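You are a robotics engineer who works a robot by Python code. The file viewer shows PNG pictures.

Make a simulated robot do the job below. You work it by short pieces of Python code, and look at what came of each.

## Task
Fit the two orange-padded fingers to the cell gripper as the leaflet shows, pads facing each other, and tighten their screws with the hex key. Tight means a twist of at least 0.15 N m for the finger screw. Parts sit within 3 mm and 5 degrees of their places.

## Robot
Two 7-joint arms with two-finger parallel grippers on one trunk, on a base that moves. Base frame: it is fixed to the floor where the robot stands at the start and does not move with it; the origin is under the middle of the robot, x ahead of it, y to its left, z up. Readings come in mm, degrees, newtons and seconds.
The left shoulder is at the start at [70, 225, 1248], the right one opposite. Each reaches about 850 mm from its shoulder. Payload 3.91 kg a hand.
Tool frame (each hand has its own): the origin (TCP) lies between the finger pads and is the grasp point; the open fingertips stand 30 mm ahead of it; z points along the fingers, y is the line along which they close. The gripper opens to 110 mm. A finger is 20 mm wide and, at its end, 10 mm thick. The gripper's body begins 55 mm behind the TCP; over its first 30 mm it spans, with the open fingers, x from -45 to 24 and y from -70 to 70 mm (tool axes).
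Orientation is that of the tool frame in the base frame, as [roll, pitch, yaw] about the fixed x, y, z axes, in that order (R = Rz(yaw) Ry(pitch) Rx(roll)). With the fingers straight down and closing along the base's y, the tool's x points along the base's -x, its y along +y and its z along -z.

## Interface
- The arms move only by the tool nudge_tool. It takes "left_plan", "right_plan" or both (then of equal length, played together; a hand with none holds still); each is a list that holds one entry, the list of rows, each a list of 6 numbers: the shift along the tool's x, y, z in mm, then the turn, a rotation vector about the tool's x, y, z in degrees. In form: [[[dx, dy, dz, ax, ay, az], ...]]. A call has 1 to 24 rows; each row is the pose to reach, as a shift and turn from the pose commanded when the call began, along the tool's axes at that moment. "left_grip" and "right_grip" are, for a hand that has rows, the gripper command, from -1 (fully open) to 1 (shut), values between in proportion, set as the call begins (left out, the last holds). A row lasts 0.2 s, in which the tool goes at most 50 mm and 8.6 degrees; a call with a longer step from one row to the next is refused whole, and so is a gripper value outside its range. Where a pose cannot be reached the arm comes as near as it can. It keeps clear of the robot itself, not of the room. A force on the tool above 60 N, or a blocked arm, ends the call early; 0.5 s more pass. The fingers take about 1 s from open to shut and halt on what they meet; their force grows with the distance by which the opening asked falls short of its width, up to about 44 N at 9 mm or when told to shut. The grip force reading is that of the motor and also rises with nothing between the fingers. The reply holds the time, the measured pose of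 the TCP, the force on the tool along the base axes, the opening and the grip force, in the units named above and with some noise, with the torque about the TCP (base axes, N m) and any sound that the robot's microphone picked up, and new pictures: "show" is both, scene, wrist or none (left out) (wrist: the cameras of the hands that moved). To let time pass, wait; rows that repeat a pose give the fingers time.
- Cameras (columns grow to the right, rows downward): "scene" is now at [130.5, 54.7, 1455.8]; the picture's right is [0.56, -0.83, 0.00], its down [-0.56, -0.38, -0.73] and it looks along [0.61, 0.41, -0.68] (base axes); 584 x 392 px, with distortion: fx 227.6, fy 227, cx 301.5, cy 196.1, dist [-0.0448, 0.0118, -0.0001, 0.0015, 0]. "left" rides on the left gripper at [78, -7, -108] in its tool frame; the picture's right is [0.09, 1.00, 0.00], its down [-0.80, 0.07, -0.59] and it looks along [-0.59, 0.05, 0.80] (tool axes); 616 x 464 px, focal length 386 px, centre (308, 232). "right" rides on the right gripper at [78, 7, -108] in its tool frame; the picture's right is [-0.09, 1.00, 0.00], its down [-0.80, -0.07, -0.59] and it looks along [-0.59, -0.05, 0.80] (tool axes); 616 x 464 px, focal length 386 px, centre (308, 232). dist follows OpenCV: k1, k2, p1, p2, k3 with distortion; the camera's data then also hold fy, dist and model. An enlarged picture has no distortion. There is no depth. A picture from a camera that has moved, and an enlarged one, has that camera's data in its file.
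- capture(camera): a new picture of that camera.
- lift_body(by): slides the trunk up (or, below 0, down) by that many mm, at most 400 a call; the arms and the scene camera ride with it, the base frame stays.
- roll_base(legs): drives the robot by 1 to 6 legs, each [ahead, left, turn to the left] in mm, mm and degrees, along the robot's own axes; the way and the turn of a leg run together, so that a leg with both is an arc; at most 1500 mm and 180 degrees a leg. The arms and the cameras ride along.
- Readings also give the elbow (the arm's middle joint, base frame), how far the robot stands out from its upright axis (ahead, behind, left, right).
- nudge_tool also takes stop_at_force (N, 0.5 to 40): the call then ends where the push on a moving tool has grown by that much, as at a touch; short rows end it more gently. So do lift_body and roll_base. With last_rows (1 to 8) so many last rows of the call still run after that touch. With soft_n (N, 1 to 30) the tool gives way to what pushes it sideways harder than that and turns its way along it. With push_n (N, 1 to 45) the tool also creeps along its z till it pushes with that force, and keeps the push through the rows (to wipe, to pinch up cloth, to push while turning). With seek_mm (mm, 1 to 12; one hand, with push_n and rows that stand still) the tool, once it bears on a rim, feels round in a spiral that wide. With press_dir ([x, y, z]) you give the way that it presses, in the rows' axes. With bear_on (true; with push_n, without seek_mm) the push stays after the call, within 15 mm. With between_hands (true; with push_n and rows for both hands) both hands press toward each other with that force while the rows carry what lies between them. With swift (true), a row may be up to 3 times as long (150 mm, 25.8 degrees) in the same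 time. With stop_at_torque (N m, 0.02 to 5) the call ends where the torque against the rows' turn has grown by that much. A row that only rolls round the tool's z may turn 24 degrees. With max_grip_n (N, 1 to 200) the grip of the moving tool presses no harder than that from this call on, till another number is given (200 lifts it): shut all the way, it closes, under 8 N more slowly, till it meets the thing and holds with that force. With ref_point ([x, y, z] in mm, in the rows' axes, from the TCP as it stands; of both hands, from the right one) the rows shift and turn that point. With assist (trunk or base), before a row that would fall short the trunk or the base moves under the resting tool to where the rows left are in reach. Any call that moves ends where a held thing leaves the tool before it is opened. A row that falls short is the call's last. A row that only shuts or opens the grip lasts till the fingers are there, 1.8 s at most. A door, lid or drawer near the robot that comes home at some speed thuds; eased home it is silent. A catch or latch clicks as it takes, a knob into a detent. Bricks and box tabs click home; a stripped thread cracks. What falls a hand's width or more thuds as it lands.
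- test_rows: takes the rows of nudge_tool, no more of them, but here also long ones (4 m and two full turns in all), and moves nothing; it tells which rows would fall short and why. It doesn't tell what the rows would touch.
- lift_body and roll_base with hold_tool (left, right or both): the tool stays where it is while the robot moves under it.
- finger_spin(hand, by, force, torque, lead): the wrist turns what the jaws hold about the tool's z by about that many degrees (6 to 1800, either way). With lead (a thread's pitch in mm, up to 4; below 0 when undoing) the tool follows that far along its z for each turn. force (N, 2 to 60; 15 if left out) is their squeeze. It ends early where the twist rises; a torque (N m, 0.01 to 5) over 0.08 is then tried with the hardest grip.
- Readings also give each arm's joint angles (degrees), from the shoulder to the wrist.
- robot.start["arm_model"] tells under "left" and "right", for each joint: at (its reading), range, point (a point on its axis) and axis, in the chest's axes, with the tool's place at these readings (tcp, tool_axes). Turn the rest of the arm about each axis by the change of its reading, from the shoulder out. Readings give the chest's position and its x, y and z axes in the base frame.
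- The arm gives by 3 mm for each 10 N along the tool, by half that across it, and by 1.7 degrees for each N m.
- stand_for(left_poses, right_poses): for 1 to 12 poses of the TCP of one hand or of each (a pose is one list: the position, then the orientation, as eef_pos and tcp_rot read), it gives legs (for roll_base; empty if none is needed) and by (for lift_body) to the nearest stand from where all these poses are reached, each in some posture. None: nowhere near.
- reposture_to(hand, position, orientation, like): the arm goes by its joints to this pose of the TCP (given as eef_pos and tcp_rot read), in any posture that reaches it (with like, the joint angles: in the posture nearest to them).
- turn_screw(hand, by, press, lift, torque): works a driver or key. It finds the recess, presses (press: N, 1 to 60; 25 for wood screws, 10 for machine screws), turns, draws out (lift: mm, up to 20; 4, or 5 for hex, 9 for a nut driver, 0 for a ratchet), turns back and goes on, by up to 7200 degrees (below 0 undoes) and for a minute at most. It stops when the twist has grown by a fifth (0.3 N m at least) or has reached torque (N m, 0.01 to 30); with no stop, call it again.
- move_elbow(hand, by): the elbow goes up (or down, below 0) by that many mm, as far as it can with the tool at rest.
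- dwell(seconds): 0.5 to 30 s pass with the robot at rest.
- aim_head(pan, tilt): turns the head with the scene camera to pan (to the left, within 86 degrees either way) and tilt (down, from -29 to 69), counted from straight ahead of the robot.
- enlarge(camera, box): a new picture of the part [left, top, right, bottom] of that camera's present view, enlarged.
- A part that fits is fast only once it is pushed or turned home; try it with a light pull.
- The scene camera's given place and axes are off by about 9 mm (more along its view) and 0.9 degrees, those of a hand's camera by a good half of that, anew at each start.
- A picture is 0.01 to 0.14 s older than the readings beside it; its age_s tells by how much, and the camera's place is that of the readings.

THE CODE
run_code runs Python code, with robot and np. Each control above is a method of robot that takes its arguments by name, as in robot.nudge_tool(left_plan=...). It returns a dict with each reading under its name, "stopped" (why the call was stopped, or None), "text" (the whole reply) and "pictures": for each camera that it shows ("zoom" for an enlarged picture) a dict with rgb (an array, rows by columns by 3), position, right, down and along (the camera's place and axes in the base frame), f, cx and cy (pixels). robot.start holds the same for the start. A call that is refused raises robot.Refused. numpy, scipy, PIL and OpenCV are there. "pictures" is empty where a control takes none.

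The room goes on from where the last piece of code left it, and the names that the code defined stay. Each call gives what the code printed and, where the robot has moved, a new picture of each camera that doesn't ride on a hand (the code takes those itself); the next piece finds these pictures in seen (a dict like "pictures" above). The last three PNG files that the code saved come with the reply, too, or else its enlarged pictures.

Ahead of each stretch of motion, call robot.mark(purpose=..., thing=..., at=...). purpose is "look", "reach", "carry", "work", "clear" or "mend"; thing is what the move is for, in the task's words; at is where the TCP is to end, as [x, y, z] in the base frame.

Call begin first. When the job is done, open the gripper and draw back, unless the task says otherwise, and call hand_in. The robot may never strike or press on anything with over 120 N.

Request:
begin()

```text
The code runs in /workdir/runs/start0.
time: 0.0
left_eef_pos: [332.0, 436.9, 1172.2]
left_tcp_rot: [-179.9, -0.2, 179.9]
left_force: [-0.2, 0.5, -0.2]
left_moment: [0.01, 0.0, 0.02]
left_width: 110.1
left_grasp_force: 0.0
left_joint angles: [16.7, 132.4, -8.0, 117.4, -79.8, 41.1, 111.7]
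left_elbow: [32.5, 448.6, 1443.0]
right_eef_pos: [374.6, 17.0, 1260.3]
right_tcp_rot: [180.0, 0.0, -180.0]
right_force: [0.1, 1.2, 0.3]
right_moment: [-0.03, -0.01, 0.02]
right_width: 110.0
right_grasp_force: 0.0
right_joint angles: [146.7, 9.4, -102.3, 95.3, -83.7, 55.2, 172.8]
right_elbow: [237.6, -252.5, 1494.6]
trunk travel left (down, up): [-743.0, 197.0]
robot x, y, heading: [0.2, -0.3, -0.0]
stands out: [421.0, 265.0, 527.0, 312.0]
chest position: [3.8, 2.4, 1248.0]
chest axes: [[1.0, 0.0, -0.0027], [0.0, 1.0, -0.0018], [0.0027, 0.0018, 1.0]]
head pan, tilt: [34.2, 42.6]
at 0 s; pictures: scene
```

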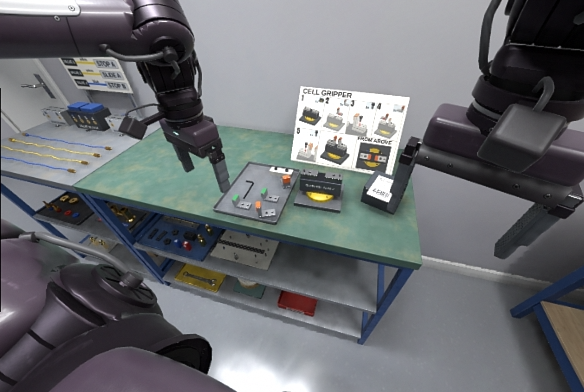

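```python
from PIL import Image
def sv(p,name):
    Image.fromarray(np.asarray(p['rgb']).astype(np.uint8)).save(name)
z1=robot.enlarge(camera="scene",box=[285,80,415,180]); 
print(z1['text']); print({k:v for k,v in z1['pictures']['zoom'].items() if k!='rgb'}, z1['pictures']['zoom']['rgb'].shape)
sv(z1['pictures']['zoom'],'a.png')
z2=robot.enlarge(camera="scene",box=[205,150,305,230]); sv(z2['pictures']['zoom'],'b.png')
z3=robot.enlarge(camera="scene",box=[285,125,425,225]); sv(z3['pictures']['zoom'],'c.png')
print(robot.start.keys()); print(robot.start['arm_model'])
```

```text
3.82 times; it has an f, cx and cy of its own
{'position': array([ 130.5,   54.7, 1455.8]), 'right': array([ 0.5619, -0.8272,  0.    ]), 'down': array([-0.5623, -0.382 , -0.7334]), 'along': array([ 0.6067,  0.4121, -0.6798]), 'f': 870.2, 'cx': 103.3, 'cy': 453.2, 'age_s': 0.04} (391, 584, 3)
dict_keys(['stopped', 'text', 'time', 'left_eef_pos', 'left_tcp_rot', 'left_force', 'left_moment', 'left_width', 'left_grasp_force', 'left_joint angles', 'left_elbow', 'right_eef_pos', 'right_tcp_rot', 'right_force', 'right_moment', 'right_width', 'right_grasp_force', 'right_joint angles', 'right_elbow', 'trunk travel left (down, up)', 'robot x, y, heading', 'stands out', 'chest position', 'chest axes', 'head pan, tilt', 'pictures', 'arm_model'])
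{'left': {'at': [16.67, 132.4, -8.04, 117.38, -79.78, 41.15, 111.73], 'range': [[-66.0, 170.0], [-23.0, 147.0], [-147.0, 147.0], [2.0, 144.0], [-84.0, 84.0], [-115.0, 115.0], [-172.0, 172.0]], 'point': [[66.6, 152.7, 0.7], [66.6, 222.7, 0.8], [49.0, 289.0, 59.0], [27.6, 445.7, 198.6], [306.1, 386.9, 174.6], [324.6, 432.9, 118.3], [324.8, 433.0, 63.3]], 'axis': [[0.0, -1.0, -0.0018], [0.9572, -0.0005, 0.2895], [0.1952, -0.7372, -0.6468], [0.0778, 0.6691, -0.7391], [-0.2762, -0.6979, -0.6608], [-0.929, 0.3702, -0.0026], [-0.0038, -0.0025, 1.0]], 'slides': [False, False, False, False, False, False, False], 'tcp': [325.3, 433.3, -71.7], 'tool_axes': [[-1.0, 0.0, -0.0038], [-0.0001, 1.0, 0.0025], [0.0038, 0.0025, -1.0]]}, 'right': {'at': [146.69, 9.37, -102.32, 95.28, -83.69, 55.21, 172.78], 'range': [[-66.0, 170.0], [-23.0, 147.0], [-147.0, 147.0], [2.0, 144.0], [-84.0, 84.0], [-115.0, 115.0], [-172.0, 172.0]], 'point': [[66.6, -157.3, 0.1], [66.6, -227.3, 0.0], [115.2, -242.1, 74.3], [233.8, -257.3, 248.0], [306.2, 19.1, 248.0], [367.6, 11.5, 205.5], [367.9, 11.7, 150.5]], 'axis': [[0.0, -1.0, -0.0018], [0.8372, 0.001, -0.5469], [0.5396, -0.1642, 0.8258], [-0.799, 0.2095, 0.5637], [0.5617, -0.0749, 0.8239], [0.1257, 0.9921, 0.0045], [0.0052, 0.0039, -1.0]], 'slides': [False, False, False, False, False, False, False], 'tcp': [368.6, 12.2, 15.6], 'tool_axes': [[-1.0, 0.0001, -0.0052], [0.0001, 1.0, 0.0039], [0.0052, 0.0039, -1.0]]}}
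at 0 s; pictures: a.png, b.png, c.png
```

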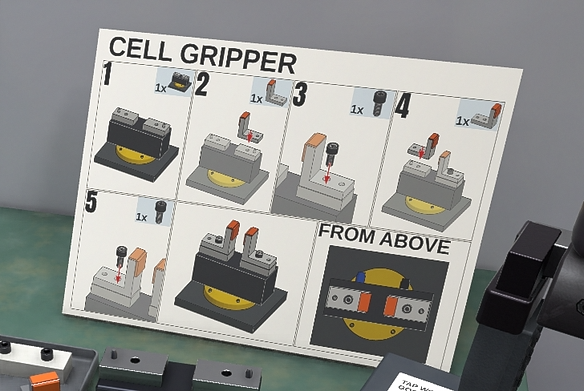

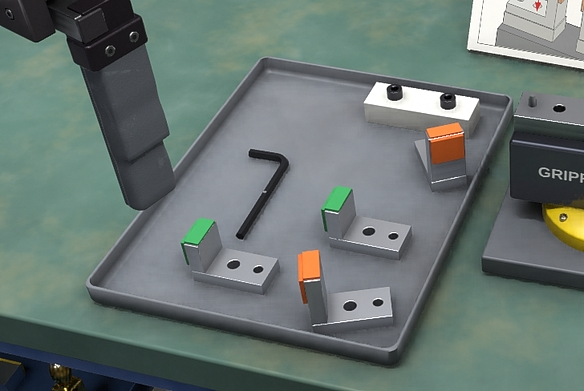

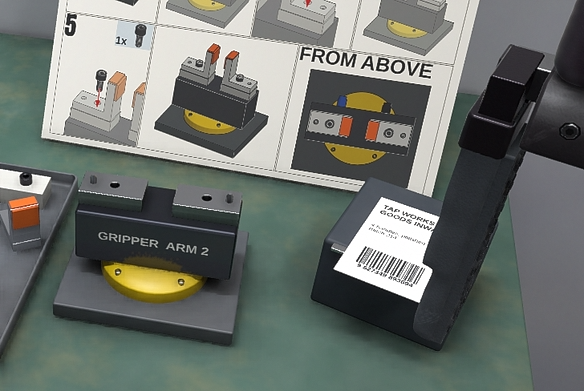

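```python
z=robot.enlarge(camera="scene",box=[296,90,356,135]); sv(z['pictures']['zoom'],'a.png')
z=robot.enlarge(camera="scene",box=[345,95,410,140]); sv(z['pictures']['zoom'],'b.png')
z=robot.enlarge(camera="scene",box=[288,124,360,172]); sv(z['pictures']['zoom'],'c.png')
```

```text
at 0 s; pictures: a.png, b.png, c.png
```

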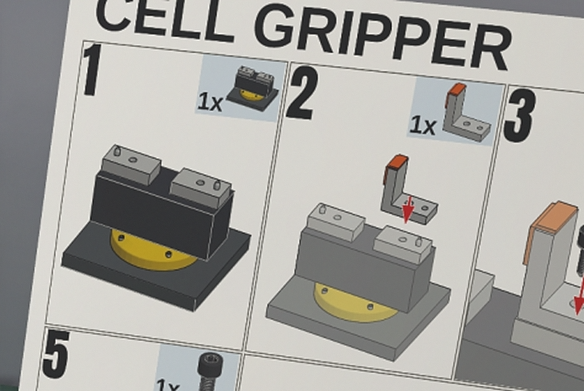

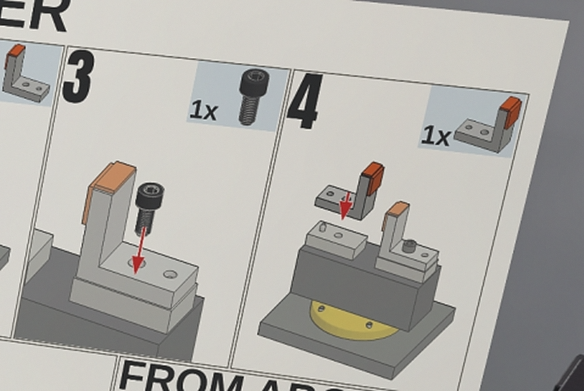

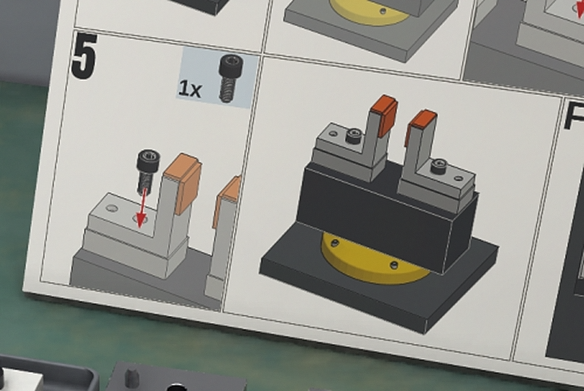

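```python
z=robot.enlarge(camera="scene",box=[290,165,356,215]); sv(z['pictures']['zoom'],'a.png')
L=robot.capture(camera="left"); sv(L['pictures']['left'],'b.png')
Rr=robot.capture(camera="right"); sv(Rr['pictures']['right'],'c.png')
print({k:v for k,v in L['pictures']['left'].items() if k!='rgb'})
```

```text
{'position': array([ 254.1,  430.1, 1280.9]), 'right': array([-8.87e-02,  9.96e-01, -2.00e-04]), 'down': array([0.8017, 0.0715, 0.5933]), 'along': array([ 0.591 ,  0.0525, -0.8049]), 'f': 385.7, 'cx': 308.0, 'cy': 232.0, 'age_s': 0.054}
at 0 s; pictures: a.png, b.png, c.png
```

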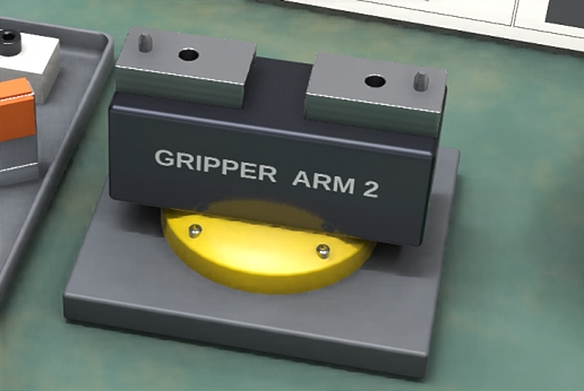

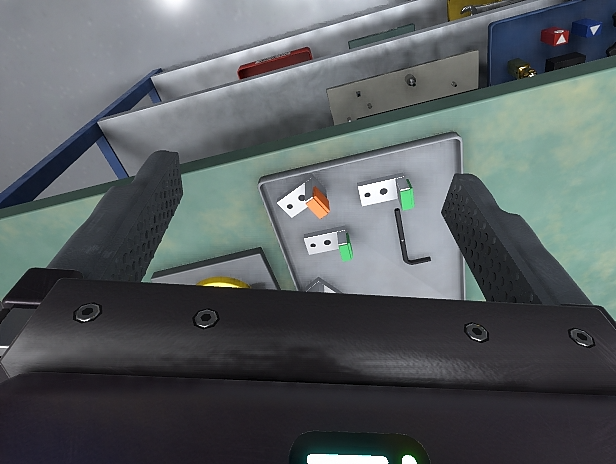

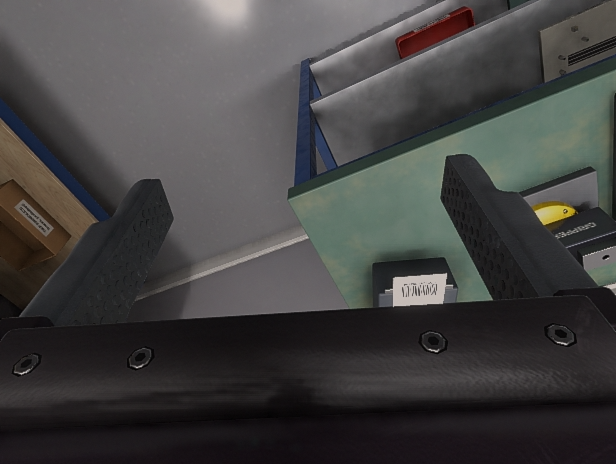

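```python
import cv2
from scipy.spatial.transform import Rotation as Rot
np.set_printoptions(precision=2,suppress=True)
def ray(p,u,v):
    d=np.array(p['along'])+np.array(p['right'])*(u-p['cx'])/p['f']+np.array(p['down'])*(v-p['cy'])/p.get('fy',p['f'])
    return np.array(p['position'],float),d/np.linalg.norm(d)
def onz(p,u,v,z):
    o,d=ray(p,u,v); return o+d*(z-o[2])/d[2]
def tri(*obs):
    A=np.zeros((3,3));b=np.zeros(3);rs=[]
    for p,u,v in obs:
        o,d=ray(p,u,v);M=np.eye(3)-np.outer(d,d);A+=M;b+=M@o;rs.append((o,M))
    X=np.linalg.solve(A,b)
    return X,[round(float(np.linalg.norm(M@(X-o))),2) for o,M in rs]
def proj(p,X):
    d=np.array(X,float)-p['position']; w=d@p['along']
    return np.array([p['cx']+p['f']*(d@p['right'])/w,p['cy']+p.get('fy',p['f'])*(d@p['down'])/w]).T
def zoom(cam,box,name=None):
    p=robot.enlarge(camera=cam,box=[int(b) for b in box])['pictures']['zoom']
    if name: sv(p,name)
    return p
ZL0=zoom('left',[250,125,480,298],'a.png')
ZS0=zoom('scene',[208,156,308,226],'b.png')
ZR0=zoom('right',[500,165,616,295],'c.png')
for p in (ZL0,ZS0,ZR0): print(p['rgb'].shape,{k:v for k,v in p.items() if k!='rgb'})
```

```text
(464, 616, 3) {'position': array([ 254.1,  430.1, 1280.9]), 'right': array([-0.09,  1.  , -0.  ]), 'down': array([0.8 , 0.07, 0.59]), 'along': array([ 0.59,  0.05, -0.8 ]), 'f': 1033.1, 'cx': 155.3, 'cy': 286.9, 'age_s': 0.054}
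(391, 584, 3) {'position': array([ 130.5,   54.7, 1455.8]), 'right': array([ 0.56, -0.83,  0.  ]), 'down': array([-0.56, -0.38, -0.73]), 'along': array([ 0.61,  0.41, -0.68]), 'f': 1256.7, 'cx': 534.7, 'cy': 224.2, 'age_s': 0.04}
(464, 616, 3) {'position': array([ 297.3,   24.6, 1369.8]), 'right': array([ 0.09,  1.  , -0.  ]), 'down': array([ 0.8 , -0.07,  0.59]), 'along': array([ 0.59, -0.05, -0.8 ]), 'f': 1376.7, 'cx': -483.3, 'cy': 239.1, 'age_s': 0.053}
at 0 s; pictures: a.png, b.png, c.png
```

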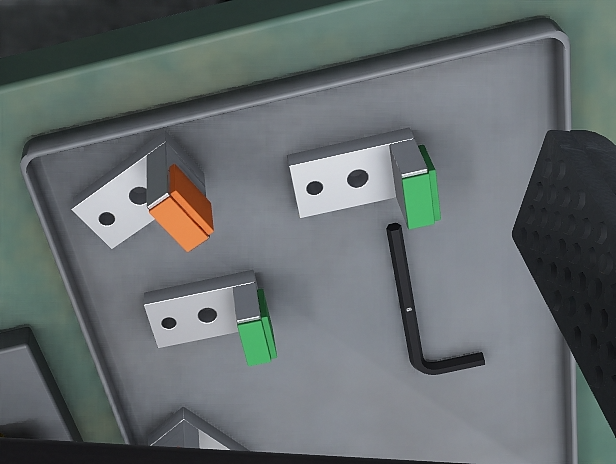

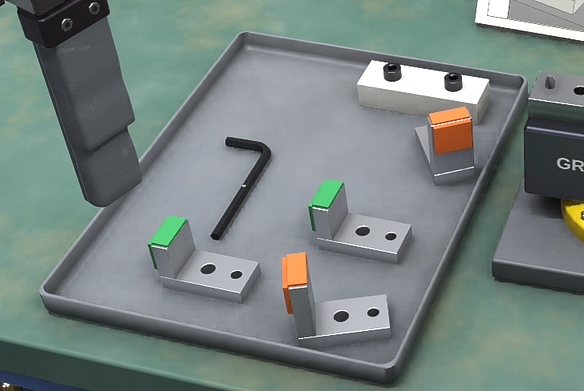

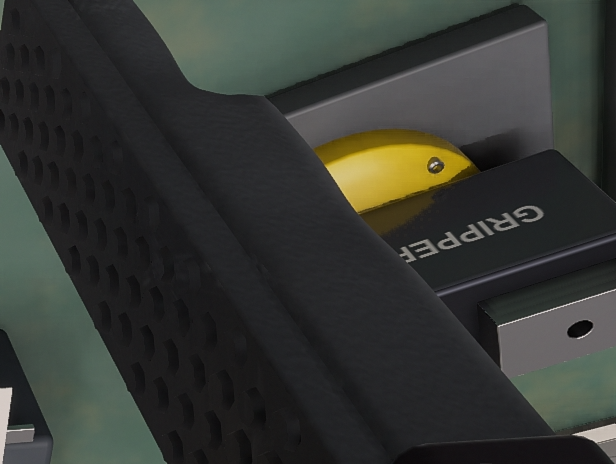

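```python
pairs={'A big':((341,316),(138,196)),'A small':((373,313),(106,219)),'G1 big':((208,270),(357,179)),'G1 small':((236,275),(314,188)),'G2 big':((362,231),(207,315)),'G2 small':((391,237),(168,323)),
'key long end':((215,238),(393,228)),'key short end':((227,142),(484,359)),'key bend':((267,150),(419,368)),'tray c1':((395,370),(24,157)),'tray c2':((41,293),(563,33)),
'G1 padtop':((168,230),(419,200)),'G2 padtop':((328,193),(255,342)),'A padtop':((296,267),(179,223))}
for k,(s,l) in pairs.items(): print(k,*tri((ZS0,*s),(ZL0,*l)))
ZS1=zoom('scene',[296,165,346,198],'a.png')
ZS2=zoom('scene',[262,160,304,190],'b.png')
ZS3=zoom('scene',[352,136,400,176],'c.png')
```

```text
A big [491.26 443.18 897.62] [3.21, 3.21]
A small [505.53 430.09 895.57] [3.11, 3.11]
G1 big [472.4  535.18 901.03] [3.15, 3.15]
G1 small [479.   517.9  900.55] [3.41, 3.41]
G2 big [556.03 481.3  896.27] [4.17, 4.17]
G2 small [563.73 463.48 894.49] [4.04, 4.04]
key long end [500.36 558.61 893.73] [3.38, 3.38]
key short end [575.87 622.56 891.66] [4.94, 4.94]
key bend [583.53 591.23 893.28] [5.2, 5.2]
tray c1 [479.81 392.95 891.75] [3.33, 3.33]
tray c2 [396.42 596.34 911.12] [2.6, 2.6]
G1 padtop [463.53 553.37 931.46] [4.04, 4.04]
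G2 padtop [549.9  501.36 922.75] [4.85, 4.85]
A padtop [476.09 458.64 942.04] [4.06, 4.06]
at 0 s; pictures: a.png, b.png, c.png
```

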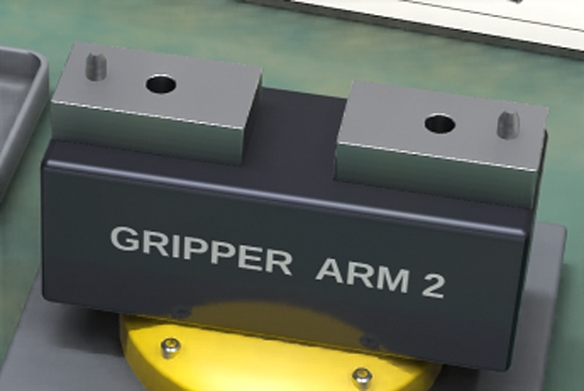

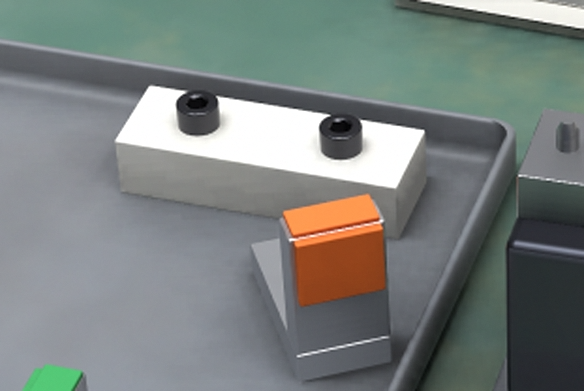

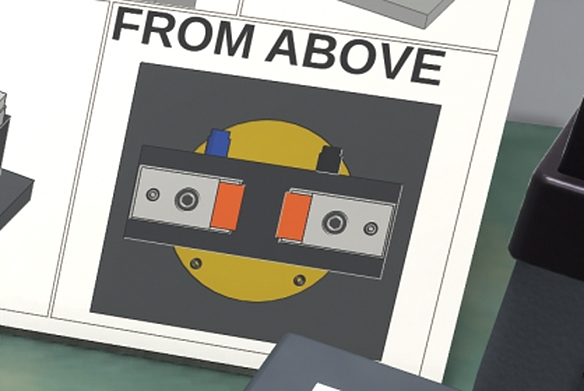

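```python
print('jaw L hole',*tri((ZS1,161,84),(ZR0,579,328)))
print('jaw R hole?',*tri((ZS1,439,123),(ZR0,579,328)))
S0=robot.capture(camera='scene'); print(S0.keys()); print(S0['text']); print({k:v for k,v in S0['pictures']['scene'].items() if k!='rgb'})
L0=L['pictures']['left']; R0=Rr['pictures']['right']
for uv in [(0,218),(200,173),(400,120),(614,63)]: print('edge L',onz(L0,*uv,886))
for uv in [(288,199),(440,142),(614,75)]: print('edge R',onz(R0,*uv,886))
for z in (960,970,980):
    print(z,[onz(ZS1,*uv,z) for uv in [(97,77),(161,84),(439,123),(508,134)]])
print([onz(ZS2,*uv,912) for uv in [(197,100),(340,124)]])
print([onz(ZS2,*uv,888) for uv in [(300,381),(391,362)]],[onz(ZS2,*uv,898) for uv in [(298,356),(390,337),(250,244)]])
for i in range(4):
    c=robot.capture(camera='left')['pictures']['left']; print(c['position'],np.array(c['along'])*100)
z=zoom('scene',[60,150,440,392],'a.png')
```

```text
jaw L hole [ 638.85  366.78 1006.17] [3.7, 3.7]
jaw R hole? [ 486.36  214.38 1162.96] [2.23, 2.23]
dict_keys(['stopped', 'text', 'taken', 'pictures'])
taken
{'position': array([ 130.5,   54.7, 1455.8]), 'right': array([ 0.56, -0.83,  0.  ]), 'down': array([-0.56, -0.38, -0.73]), 'along': array([ 0.61,  0.41, -0.68]), 'f': 227.6, 'cx': 301.5, 'cy': 196.1, 'fy': 227.0, 'dist': array([-0.04,  0.01, -0.  ,  0.  ,  0.  ]), 'model': 'radial', 'age_s': 0.04}
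edge L [556.5   73.83 886.  ]
edge L [471.57 325.45 886.  ]
edge L [390.3  538.93 886.  ]
edge L [316.89 730.94 886.  ]
edge R [590.81 -30.68 886.  ]
edge R [520.25 181.12 886.  ]
edge R [452.   378.96 886.  ]
960 [array([688.42, 421.22, 960.  ]), array([696.55, 402.8 , 960.  ]), array([727.51, 322.11, 960.  ]), array([734.44, 302.21, 960.  ])]
970 [array([677.16, 413.83, 970.  ]), array([685.14, 395.78, 970.  ]), array([715.47, 316.71, 970.  ]), array([722.26, 297.22, 970.  ])]
980 [array([665.91, 406.44, 980.  ]), array([673.72, 388.76, 980.  ]), array([703.42, 311.32, 980.  ]), array([710.08, 292.23, 980.  ])]
[array([697.91, 567.36, 912.  ]), array([712.96, 522.66, 912.  ])]
[array([630.77, 476.83, 888.  ]), array([652.6 , 459.84, 888.  ])] [array([630.39, 476.6 , 898.  ]), array([652.27, 459.56, 898.  ]), array([663.61, 520.43, 898.  ])]
[ 254.1  430.1 1280.9] [ 59.1    5.25 -80.49]
[ 254.1  430.1 1280.9] [ 59.1    5.25 -80.49]
[ 254.1  430.1 1280.9] [ 59.1    5.25 -80.49]
[ 254.1  430.1 1280.9] [ 59.1    5.25 -80.49]
at 0 s; pictures: a.png
```

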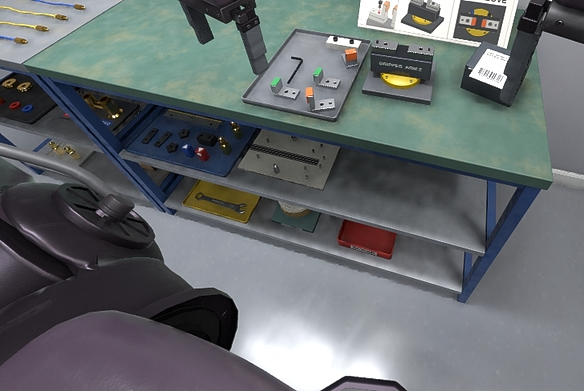

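```python
from scipy.optimize import least_squares
AM=robot.start['arm_model']
def fk(h,q,full=False):
    m=AM[h];R=np.eye(3);t=np.zeros(3);pts=[]
    for i in range(7):
        a=np.array(m['axis'][i],float);a/=np.linalg.norm(a);p=np.array(m['point'][i])
        pts.append(R@p+t)
        Ri=Rot.from_rotvec(a*np.radians(q[i]-m['at'][i])).as_matrix()
        t=t+R@(p-Ri@p);R=R@Ri
    P=R@np.array(m['tcp'])+t;RR=R@np.array(m['tool_axes']).T
    return (P,RR,pts) if full else (P,RR)
def ik(h,P,R,q0,wmid=0.02):
    rg=np.array(AM[h]['range']);mid=rg.mean(1);hw=(rg[:,1]-rg[:,0])/2
    def f(q):
        p,r=fk(h,q)
        return np.r_[p-P,Rot.from_matrix(r@R.T).as_rotvec()*300,wmid*30*((q-mid)/hw)**3]
    s=least_squares(f,np.clip(q0,rg[:,0]+1e-3,rg[:,1]-1e-3),bounds=(rg[:,0],rg[:,1]),max_nfev=100)
    return s.x,np.linalg.norm(s.fun[:6])
def Rdown(xdir):
    a=np.radians(xdir);x=np.array([np.cos(a),np.sin(a),0]);z=np.array([0,0,-1.]);return np.c_[x,np.cross(z,x),z]
def Rz(a): return Rot.from_euler('z',a,degrees=True).as_matrix()
def rpy(R): return Rot.from_matrix(R).as_euler('xyz',degrees=True)
def ikb(h,P,R,n=6,seed=0):
    rg=np.array(AM[h]['range']);rs=np.random.RandomState(seed);best=None
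    mid=rg.mean(1);hw=(rg[:,1]-rg[:,0])/2
    for i in range(n):
        q0=np.array(AM[h]['at']) if i==0 else rs.uniform(rg[:,0],rg[:,1])
        q,e=ik(h,P,R,q0);c=e+np.abs((q-mid)/hw).max()
        if best is None or c<best[2]: best=(q,e,c)
    return best[:2]
for h in AM:
    p=np.array(AM[h]['point']);print(np.linalg.norm(np.diff(p,axis=0),axis=1),np.linalg.norm(p[1]-p[3]),np.linalg.norm(p[3]-p[5]))
    print(fk(h,[90,0,0,2,0,0,0],True))
T={'A':(602,274,935),'B':(761,227,935),'sR':(847,255,935),'sL':(848,302,935),'jR':(753,55,1035),'jL':(753,140,1035),'key':(701,362,918),'kR':(753,55,1110),'kL':(753,140,1110)}
st=np.array([230,190,1200])
for h,k,xd in [('right','A',-62),('right','jR',-90),('right','sR',-90),('left','sR',90),('left','sL',90),('left','jR',90),('left','jL',90),('left','B',33),('left','key',0),('left','key',180),('right','kR',-90),('right','kL',-90)]:
    q,e=ikb(h,np.array(T[k])-st,Rdown(xd),4);print(h,k,xd,q.round(0),round(e,1))
```

```text
[ 70.    89.96 210.95 285.65  75.02  55.  ] 300.6240841981893 307.9300732309204
(array([916.86, 222.68,  22.33]), array([[ 0.04, -0.  ,  1.  ],
       [ 0.  ,  1.  , -0.  ],
       [-1.  ,  0.  ,  0.04]]), [array([ 66.6, 152.7,   0.7]), array([ 66.62, 222.7 ,   0.82]), array([156.58, 222.74,   1.04]), array([366.53, 222.72,  21.66]), array([652.02, 222.71,  12.36]), array([726.99, 222.72,  15.17]), array([781.95, 222.72,  17.28])])
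[ 70.    90.01 210.88 285.72  75.06  55.  ] 300.59913506196256 303.2525844902233
(array([ 916.85, -227.34,   21.42]), array([[ 0.04, -0.  ,  1.  ],
       [ 0.  ,  1.  , -0.  ],
       [-1.  ,  0.  ,  0.04]]), [array([  66.6, -157.3,    0.1]), array([  66.62, -227.3 ,   -0.01]), array([ 156.63, -227.31,    0.19]), array([ 366.5 , -227.31,   20.77]), array([ 652.07, -227.33,   11.52]), array([ 727.08, -227.32,   14.29]), array([ 782.05, -227.31,   16.35])])
right A -62 [ 114.   -5. -113.   98.  -62.   21.   76.] 0.0
right jR -90 [ 128.   21. -128.   90.  -67.   35.   65.] 0.0
right sR -90 [ 104.  -23. -147.   37.  -51.   55.   75.] 10.9
left sR 90 [ 98. -23. 131.  31.  78.  36. 172.] 14.5
left sL 90 [ 105.    6. -128.   55.  -68.   33.   50.] 0.0
left jR 90 [-66. 147.  78. 109. -60.  16.  83.] 197.6
left jL 90 [109. -23. 147.  32.  84.  44. 172.] 114.1
left B 33 [  64.  -21.  -36.   24.   84. -115.  162.] 77.1
left key 0 [-63. 147.  50. 104. -61.  16. -22.] 0.0
left key 180 [-63. 147.  50. 104. -61.  16. 158.] 0.0
right kR -90 [ 138.   17. -132.   87.  -69.   47.   62.] 0.0
right kL -90 [ 136.    5. -129.   81.  -66.   50.   70.] 0.0
at 0 s; pictures: none, as the robot has not moved
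```

```python
def _rod(a,t):
    K=np.array([[0,-a[2],a[1]],[a[2],0,-a[0]],[-a[1],a[0],0]]);return np.eye(3)+np.sin(t)*K+(1-np.cos(t))*K@K
_AM={h:dict(ax=[np.array(a)/np.linalg.norm(a) for a in AM[h]['axis']],pt=np.array(AM[h]['point']),at=np.array(AM[h]['at']),tcp=np.array(AM[h]['tcp']),ta=Rot.from_matrix(np.array(AM[h]['tool_axes']).T).as_matrix()) for h in AM}
def fk(h,q,full=False):
    m=_AM[h];R=np.eye(3);t=np.zeros(3);pts=[];axs=[]
    for i in range(7):
        p=m['pt'][i];pts.append(R@p+t);axs.append(R@m['ax'][i])
        Ri=_rod(m['ax'][i],np.radians(q[i]-m['at'][i]));t=t+R@(p-Ri@p);R=R@Ri
    P=R@m['tcp']+t;RR=R@m['ta']
    return (P,RR,np.array(pts),np.array(axs)) if full else (P,RR)
def ik(h,P,R,q0,it=120):
    rg=np.array(AM[h]['range']);mid=rg.mean(1);hw=(rg[:,1]-rg[:,0])/2;q=np.array(q0,float)
    for k in range(it):
        p,r,pts,axs=fk(h,q,True)
        e=np.r_[P-p,Rot.from_matrix(R@r.T).as_rotvec()*300]
        J=np.r_[np.cross(axs,p-pts).T,axs.T*300]*np.pi/180
        Ji=J.T@np.linalg.inv(J@J.T+0.05*np.eye(6))
        g=-((q-mid)/hw)**5*8*(k<it-15)
        dq=Ji@e+(np.eye(7)-Ji@J)@g
        dq*=min(1,15/max(1e-9,np.abs(dq).max()));q=np.clip(q+dq,rg[:,0],rg[:,1])
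    return q,np.linalg.norm(e)
def ikb(h,P,R,seeds=None):
    rg=np.array(AM[h]['range']);best=None;mid=rg.mean(1);hw=(rg[:,1]-rg[:,0])/2
    for q0 in seeds or [[70,35,-80,80,0,s6,s] for s in(-120,0,120) for s6 in (70,-40)]:
        q,e=ik(h,P,R,q0);c=e+np.abs((q-mid)/hw).max()
        if best is None or c<best[2]: best=(q,e,c)
    return best[:2]
st=np.array([220,190,1248])
for h,k,xd in [('right','A',-62),('right','jR',-90),('right','sR',-90),('left','sR',90),('left','sL',90),('left','jR',90),('left','jL',90),('left','B',33),('left','key',0),('left','key',180),('right','kR',-90),('right','kL',-90)]:
    q,e=ikb(h,np.array(T[k])-st,Rdown(xd));print(h,k,xd,q.round(0),round(e,1))
B2W=Rz(19.5)
def pw(k,xd): return list(B2W@np.array(T[k]))+list(rpy(B2W@Rdown(xd)))
r=robot.stand_for(left_poses=[pw('sL',90),pw('jL',90),pw('B',33),pw('key',180)],right_poses=[pw('A',-62),pw('jR',-90),pw('sR',-90),pw('kL',-90)]);print(r['text'])
```

```text
right A -62 [ 103.   -5. -112.   92.  -66.   12.   69.] 0.0
right jR -90 [ 116.   23. -121.   86.  -72.   25.   61.] 0.0
right sR -90 [ 65. -22. -10.  22. -35. -89. -31.] 0.0
left sR 90 [  93.   -4. -122.   35.  -73.   28.   43.] 0.0
left sL 90 [  94.    4. -118.   41.  -74.   23.   40.] 0.0
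left jR 90 [ 113.  -23. -130.   46.  -65.   49.   76.] 32.0
left jL 90 [ 113.   -7. -119.   65.  -70.   34.   72.] 0.0
left B 33 [  99.    8. -115.   71.  -70.   16.    7.] 0.0
left key 0 [  98.   37. -113.   97.  -71.    4.  -30.] 0.0
left key 180 [  94.   38. -108.   96.  -74.    1.  148.] 0.0
right kR -90 [ 127.   20. -125.   85.  -74.   36.   60.] 0.0
right kL -90 [ 126.    8. -123.   79.  -71.   40.   67.] 0.0
legs: None
by: None
at 0 s; pictures: scene
```

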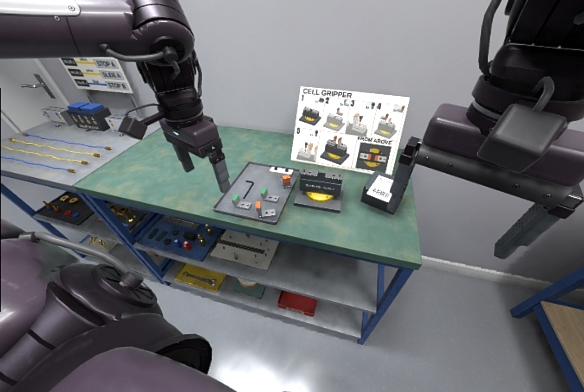

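```python
def sf(l,r):
    kw={}
    if l: kw['left_poses']=[pw(*a) for a in l]
    if r: kw['right_poses']=[pw(*a) for a in r]
    o=robot.stand_for(**kw)
    print(l,r,'->',o['text'].replace('\n',' '))
    return o
sf([('sL',90)],[])
sf([],[('sR',-90)])
sf([('sL',90)],[('sR',-90)])
sf([('sL',90),('jL',90),('B',33),('key',180)],[('A',-62),('jR',-90),('kL',-90)])
sf([('sL',90),('sR',90),('jL',90),('jR',-90),('B',33),('key',180)],[('A',-62),('jR',-90),('kL',-90)])
sf([('key',180)],[('A',-62),('jR',-90),('kL',-90),('sR',-90),('sL',-90),('B',33),('jL',90)])
```

```text
[('sL', 90)] [] -> legs: [[150.0, 150.0, 0.0]] by: 0.0
[] [('sR', -90)] -> legs: [[150.0, 375.0, 0.0], [0.0, 0.0, 30.0]] by: 0.0
[('sL', 90)] [('sR', -90)] -> legs: [[150.0, 375.0, 0.0], [0.0, 0.0, 15.0]] by: -100.0
[('sL', 90), ('jL', 90), ('B', 33), ('key', 180)] [('A', -62), ('jR', -90), ('kL', -90)] -> legs: [[150.0, 300.0, 0.0]] by: 0.0
[('sL', 90), ('sR', 90), ('jL', 90), ('jR', -90), ('B', 33), ('key', 180)] [('A', -62), ('jR', -90), ('kL', -90)] -> legs: [[150.0, 300.0, 0.0]] by: 0.0
[('key', 180)] [('A', -62), ('jR', -90), ('kL', -90), ('sR', -90), ('sL', -90), ('B', 33), ('jL', 90)] -> legs: [[150.0, 375.0, 0.0], [0.0, 0.0, 30.0]] by: 0.0
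at 0 s; pictures: scene
```

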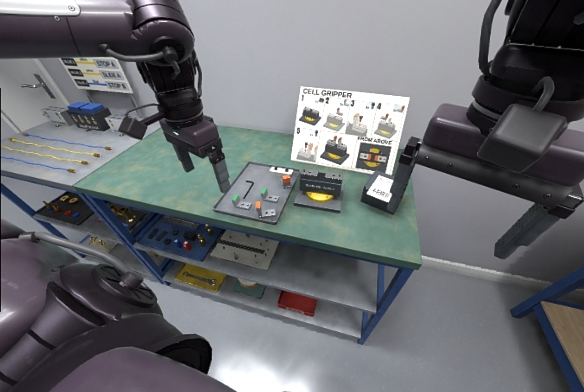

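```python
import time,itertools
t0=time.time()
jobs=[('right','A',-62),('right','jR',-90),('right','sR',-90),('left','sL',90),('left','jL',90),('left','B',33),('left','key',180),('right','kL',-90)]
res=[]
for lat,hd,zz in itertools.product((200,235,270),(-5,0,5,10),(1130,1190)):
    st=np.array([245,lat,zz]);ms=[]
    for h,k,xd in jobs:
        rg=np.array(AM[h]['range'])
        q,e=ik(h,Rz(-hd)@(np.array(T[k])-st),Rdown(xd-hd),[105,5,-118,70,-70,25,60 if k!='key' else 140],60)
        m=np.minimum(q-rg[:,0],rg[:,1]-q).min()-e;ms.append(round(m))
    res.append((min(ms),lat,hd,zz,ms))
for r_ in sorted(res,reverse=True)[:12]: print(r_)
print(time.time()-t0)
ZS4=zoom('scene',[280,80,420,220],'a.png')
```

```text
(8, 235, 0, 1190, [20, 9, 8, 11, 9, 15, 9, 11])
(8, 200, 5, 1190, [20, 8, 11, 11, 8, 15, 10, 10])
(7, 235, 0, 1130, [20, 7, 7, 11, 7, 15, 8, 9])
(6, 200, 5, 1130, [20, 7, 10, 11, 6, 15, 9, 9])
(4, 270, -5, 1190, [20, 9, 4, 11, 10, 15, 6, 11])
(4, 270, -5, 1130, [20, 8, 4, 11, 7, 15, 5, 10])
(1, 270, 0, 1190, [19, 7, 11, 11, 1, 15, 8, 9])
(1, 235, 5, 1190, [19, 6, 11, 11, 1, 15, 10, 9])
(0, 200, 0, 1190, [20, 11, 0, 11, 15, 15, 9, 12])
(0, 200, 0, 1130, [20, 9, 0, 10, 14, 15, 8, 11])
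(-1, 200, 10, 1190, [19, 6, 11, 10, -1, 15, 10, 8])
(-7, 270, 0, 1130, [19, 5, 12, 11, -7, 15, 7, 8])
2.323749542236328
at 0 s; pictures: a.png
```

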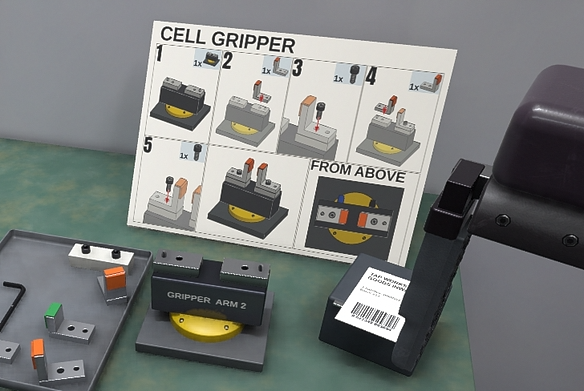

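```python
W2B=B2W.T
print('leaflet bottom',W2B@onz(ZS4,128,226,886),W2B@onz(ZS4,330,253,886))
tgt=B2W@np.array([243,215,0.]);leg=Rz(-22.5)@tgt;print(tgt,leg)
robot.mark(purpose="reach",thing="orange-padded finger",at=list(tgt+Rz(22.5)@np.array(robot.start['right_eef_pos'])))
r=robot.roll_base(legs=[[0,0,22.5],[float(leg[0]),float(leg[1]),0]]);print(r['text'])
robot.mark(purpose="look",thing="cell gripper and tray of parts",at=list(r['right_eef_pos']))
r=robot.aim_head(pan=-3,tilt=46);print(r['text'])
```

```text
leaflet bottom [952.89 268.5  886.  ] [960.96 -52.5  886.  ]
[157.29 283.78   0.  ] [253.92 201.99   0.  ]
time: 3.9
left_eef_pos: [301.5, 808.7, 1171.2]
left_tcp_rot: [-179.9, -0.1, -157.8]
left_force: [0.0, -0.4, -0.5]
left_moment: [0.01, 0.03, 0.01]
left_width: 110.1
left_grasp_force: 0.1
left_joint angles: [16.8, 132.4, -8.1, 117.4, -79.9, 41.2, 111.7]
left_elbow: [19.3, 705.1, 1444.2]
right_eef_pos: [501.0, 435.2, 1260.5]
right_tcp_rot: [-179.9, -0.1, -157.7]
right_force: [-1.3, -0.3, 0.8]
right_moment: [-0.01, -0.01, 0.03]
right_width: 110.0
right_grasp_force: 0.1
right_joint angles: [146.7, 9.4, -102.3, 95.3, -83.8, 55.3, 172.7]
right_elbow: [476.3, 129.2, 1494.2]
trunk travel left (down, up): [-743.0, 197.0]
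robot x, y, heading: [158.9, 278.6, 21.9]
stands out: [421.0, 265.0, 527.0, 311.0]
chest position: [162.6, 282.6, 1246.1]
chest axes: [[0.9261, 0.3773, -0.0032], [-0.3774, 0.9261, -0.0022], [0.0021, 0.0032, 1.0]]
head pan, tilt: [34.2, 42.6]
time: 5.3
left_eef_pos: [301.1, 808.4, 1171.3]
left_tcp_rot: [-180.0, -0.2, -157.8]
left_force: [-0.1, -0.2, 0.9]
left_moment: [0.04, 0.01, -0.01]
left_width: 110.1
left_grasp_force: 0.1
left_joint angles: [16.7, 132.4, -8.1, 117.3, -79.8, 41.2, 111.6]
left_elbow: [19.3, 705.1, 1444.2]
right_eef_pos: [500.8, 434.8, 1260.7]
right_tcp_rot: [-179.9, -0.1, -157.7]
right_force: [-0.1, 0.0, 0.0]
right_moment: [0.02, 0.0, -0.01]
right_width: 110.0
right_grasp_force: 0.0
right_joint angles: [146.7, 9.3, -102.3, 95.2, -83.8, 55.3, 172.7]
right_elbow: [476.2, 134.3, 1498.5]
trunk travel left (down, up): [-743.0, 197.0]
robot x, y, heading: [158.9, 278.5, 21.9]
stands out: [421.0, 265.0, 527.0, 311.0]
chest position: [160.9, 281.7, 1248.8]
chest axes: [[0.9261, 0.3773, -0.0027], [-0.3773, 0.9261, -0.0018], [0.0018, 0.0027, 1.0]]
head pan, tilt: [-3.0, 46.1]
at 5 s; pictures: scene
```

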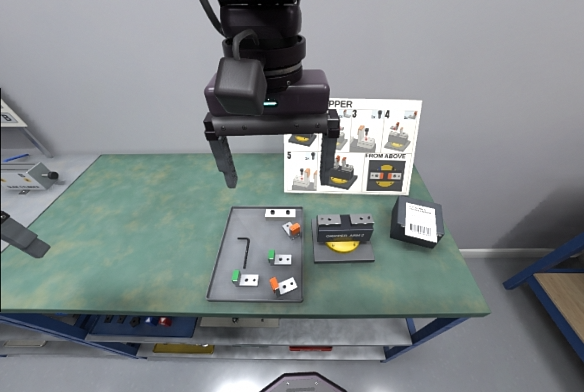

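```python
last=r
ZS5=zoom('scene',[228,232,318,298],'a.png')
ZS6=zoom('scene',[312,206,378,250],'b.png')
ZS7=zoom('scene',[256,202,310,240],'c.png')
```

```text
at 5 s; pictures: a.png, b.png, c.png
```

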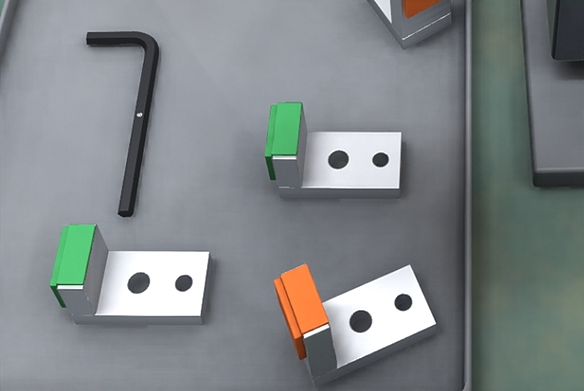

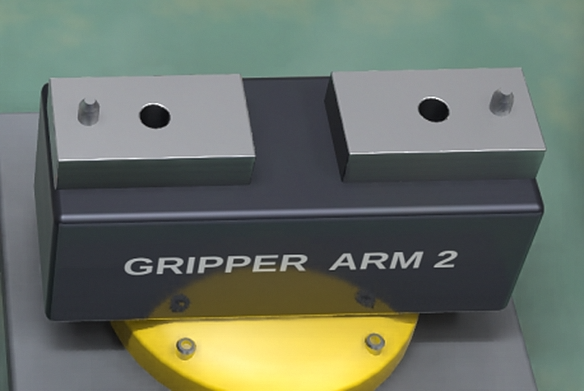

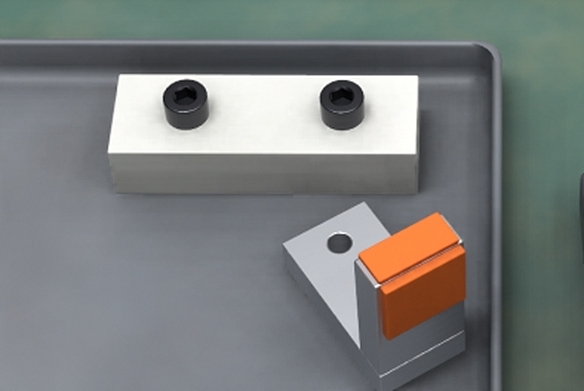

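```python
R1=robot.capture(camera='right')['pictures']['right'];sv(R1,'a.png')
ZR1=zoom('right',[270,150,470,300],'b.png')
ZR1b=zoom('right',[150,170,320,298],'c.png')
```

```text
at 5 s; pictures: a.png, b.png, c.png
```

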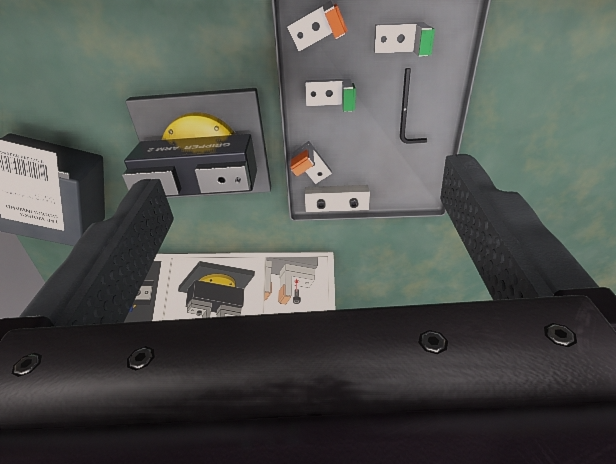

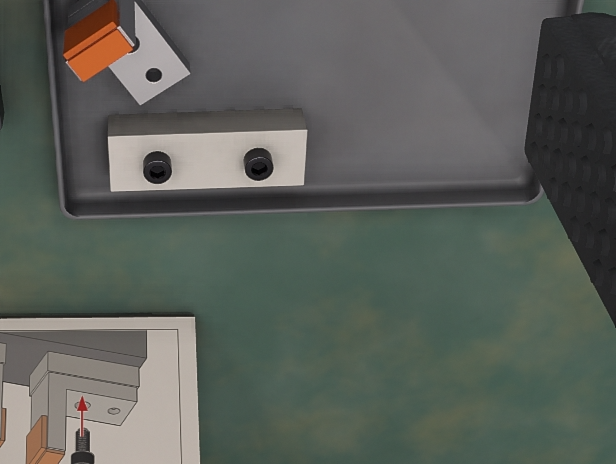

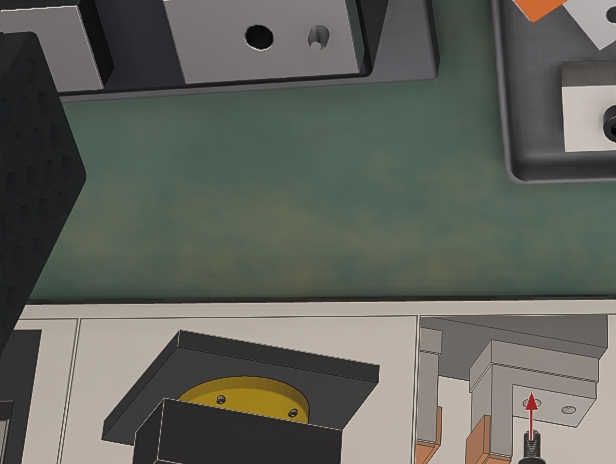

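```python
ZR1c=zoom('right',[275,0,445,128],'a.png')
ZR1d=zoom('right',[115,85,275,205],'b.png')
ZR1e=zoom('right',[280,105,435,222],'c.png')
```

```text
at 5 s; pictures: a.png, b.png, c.png
```

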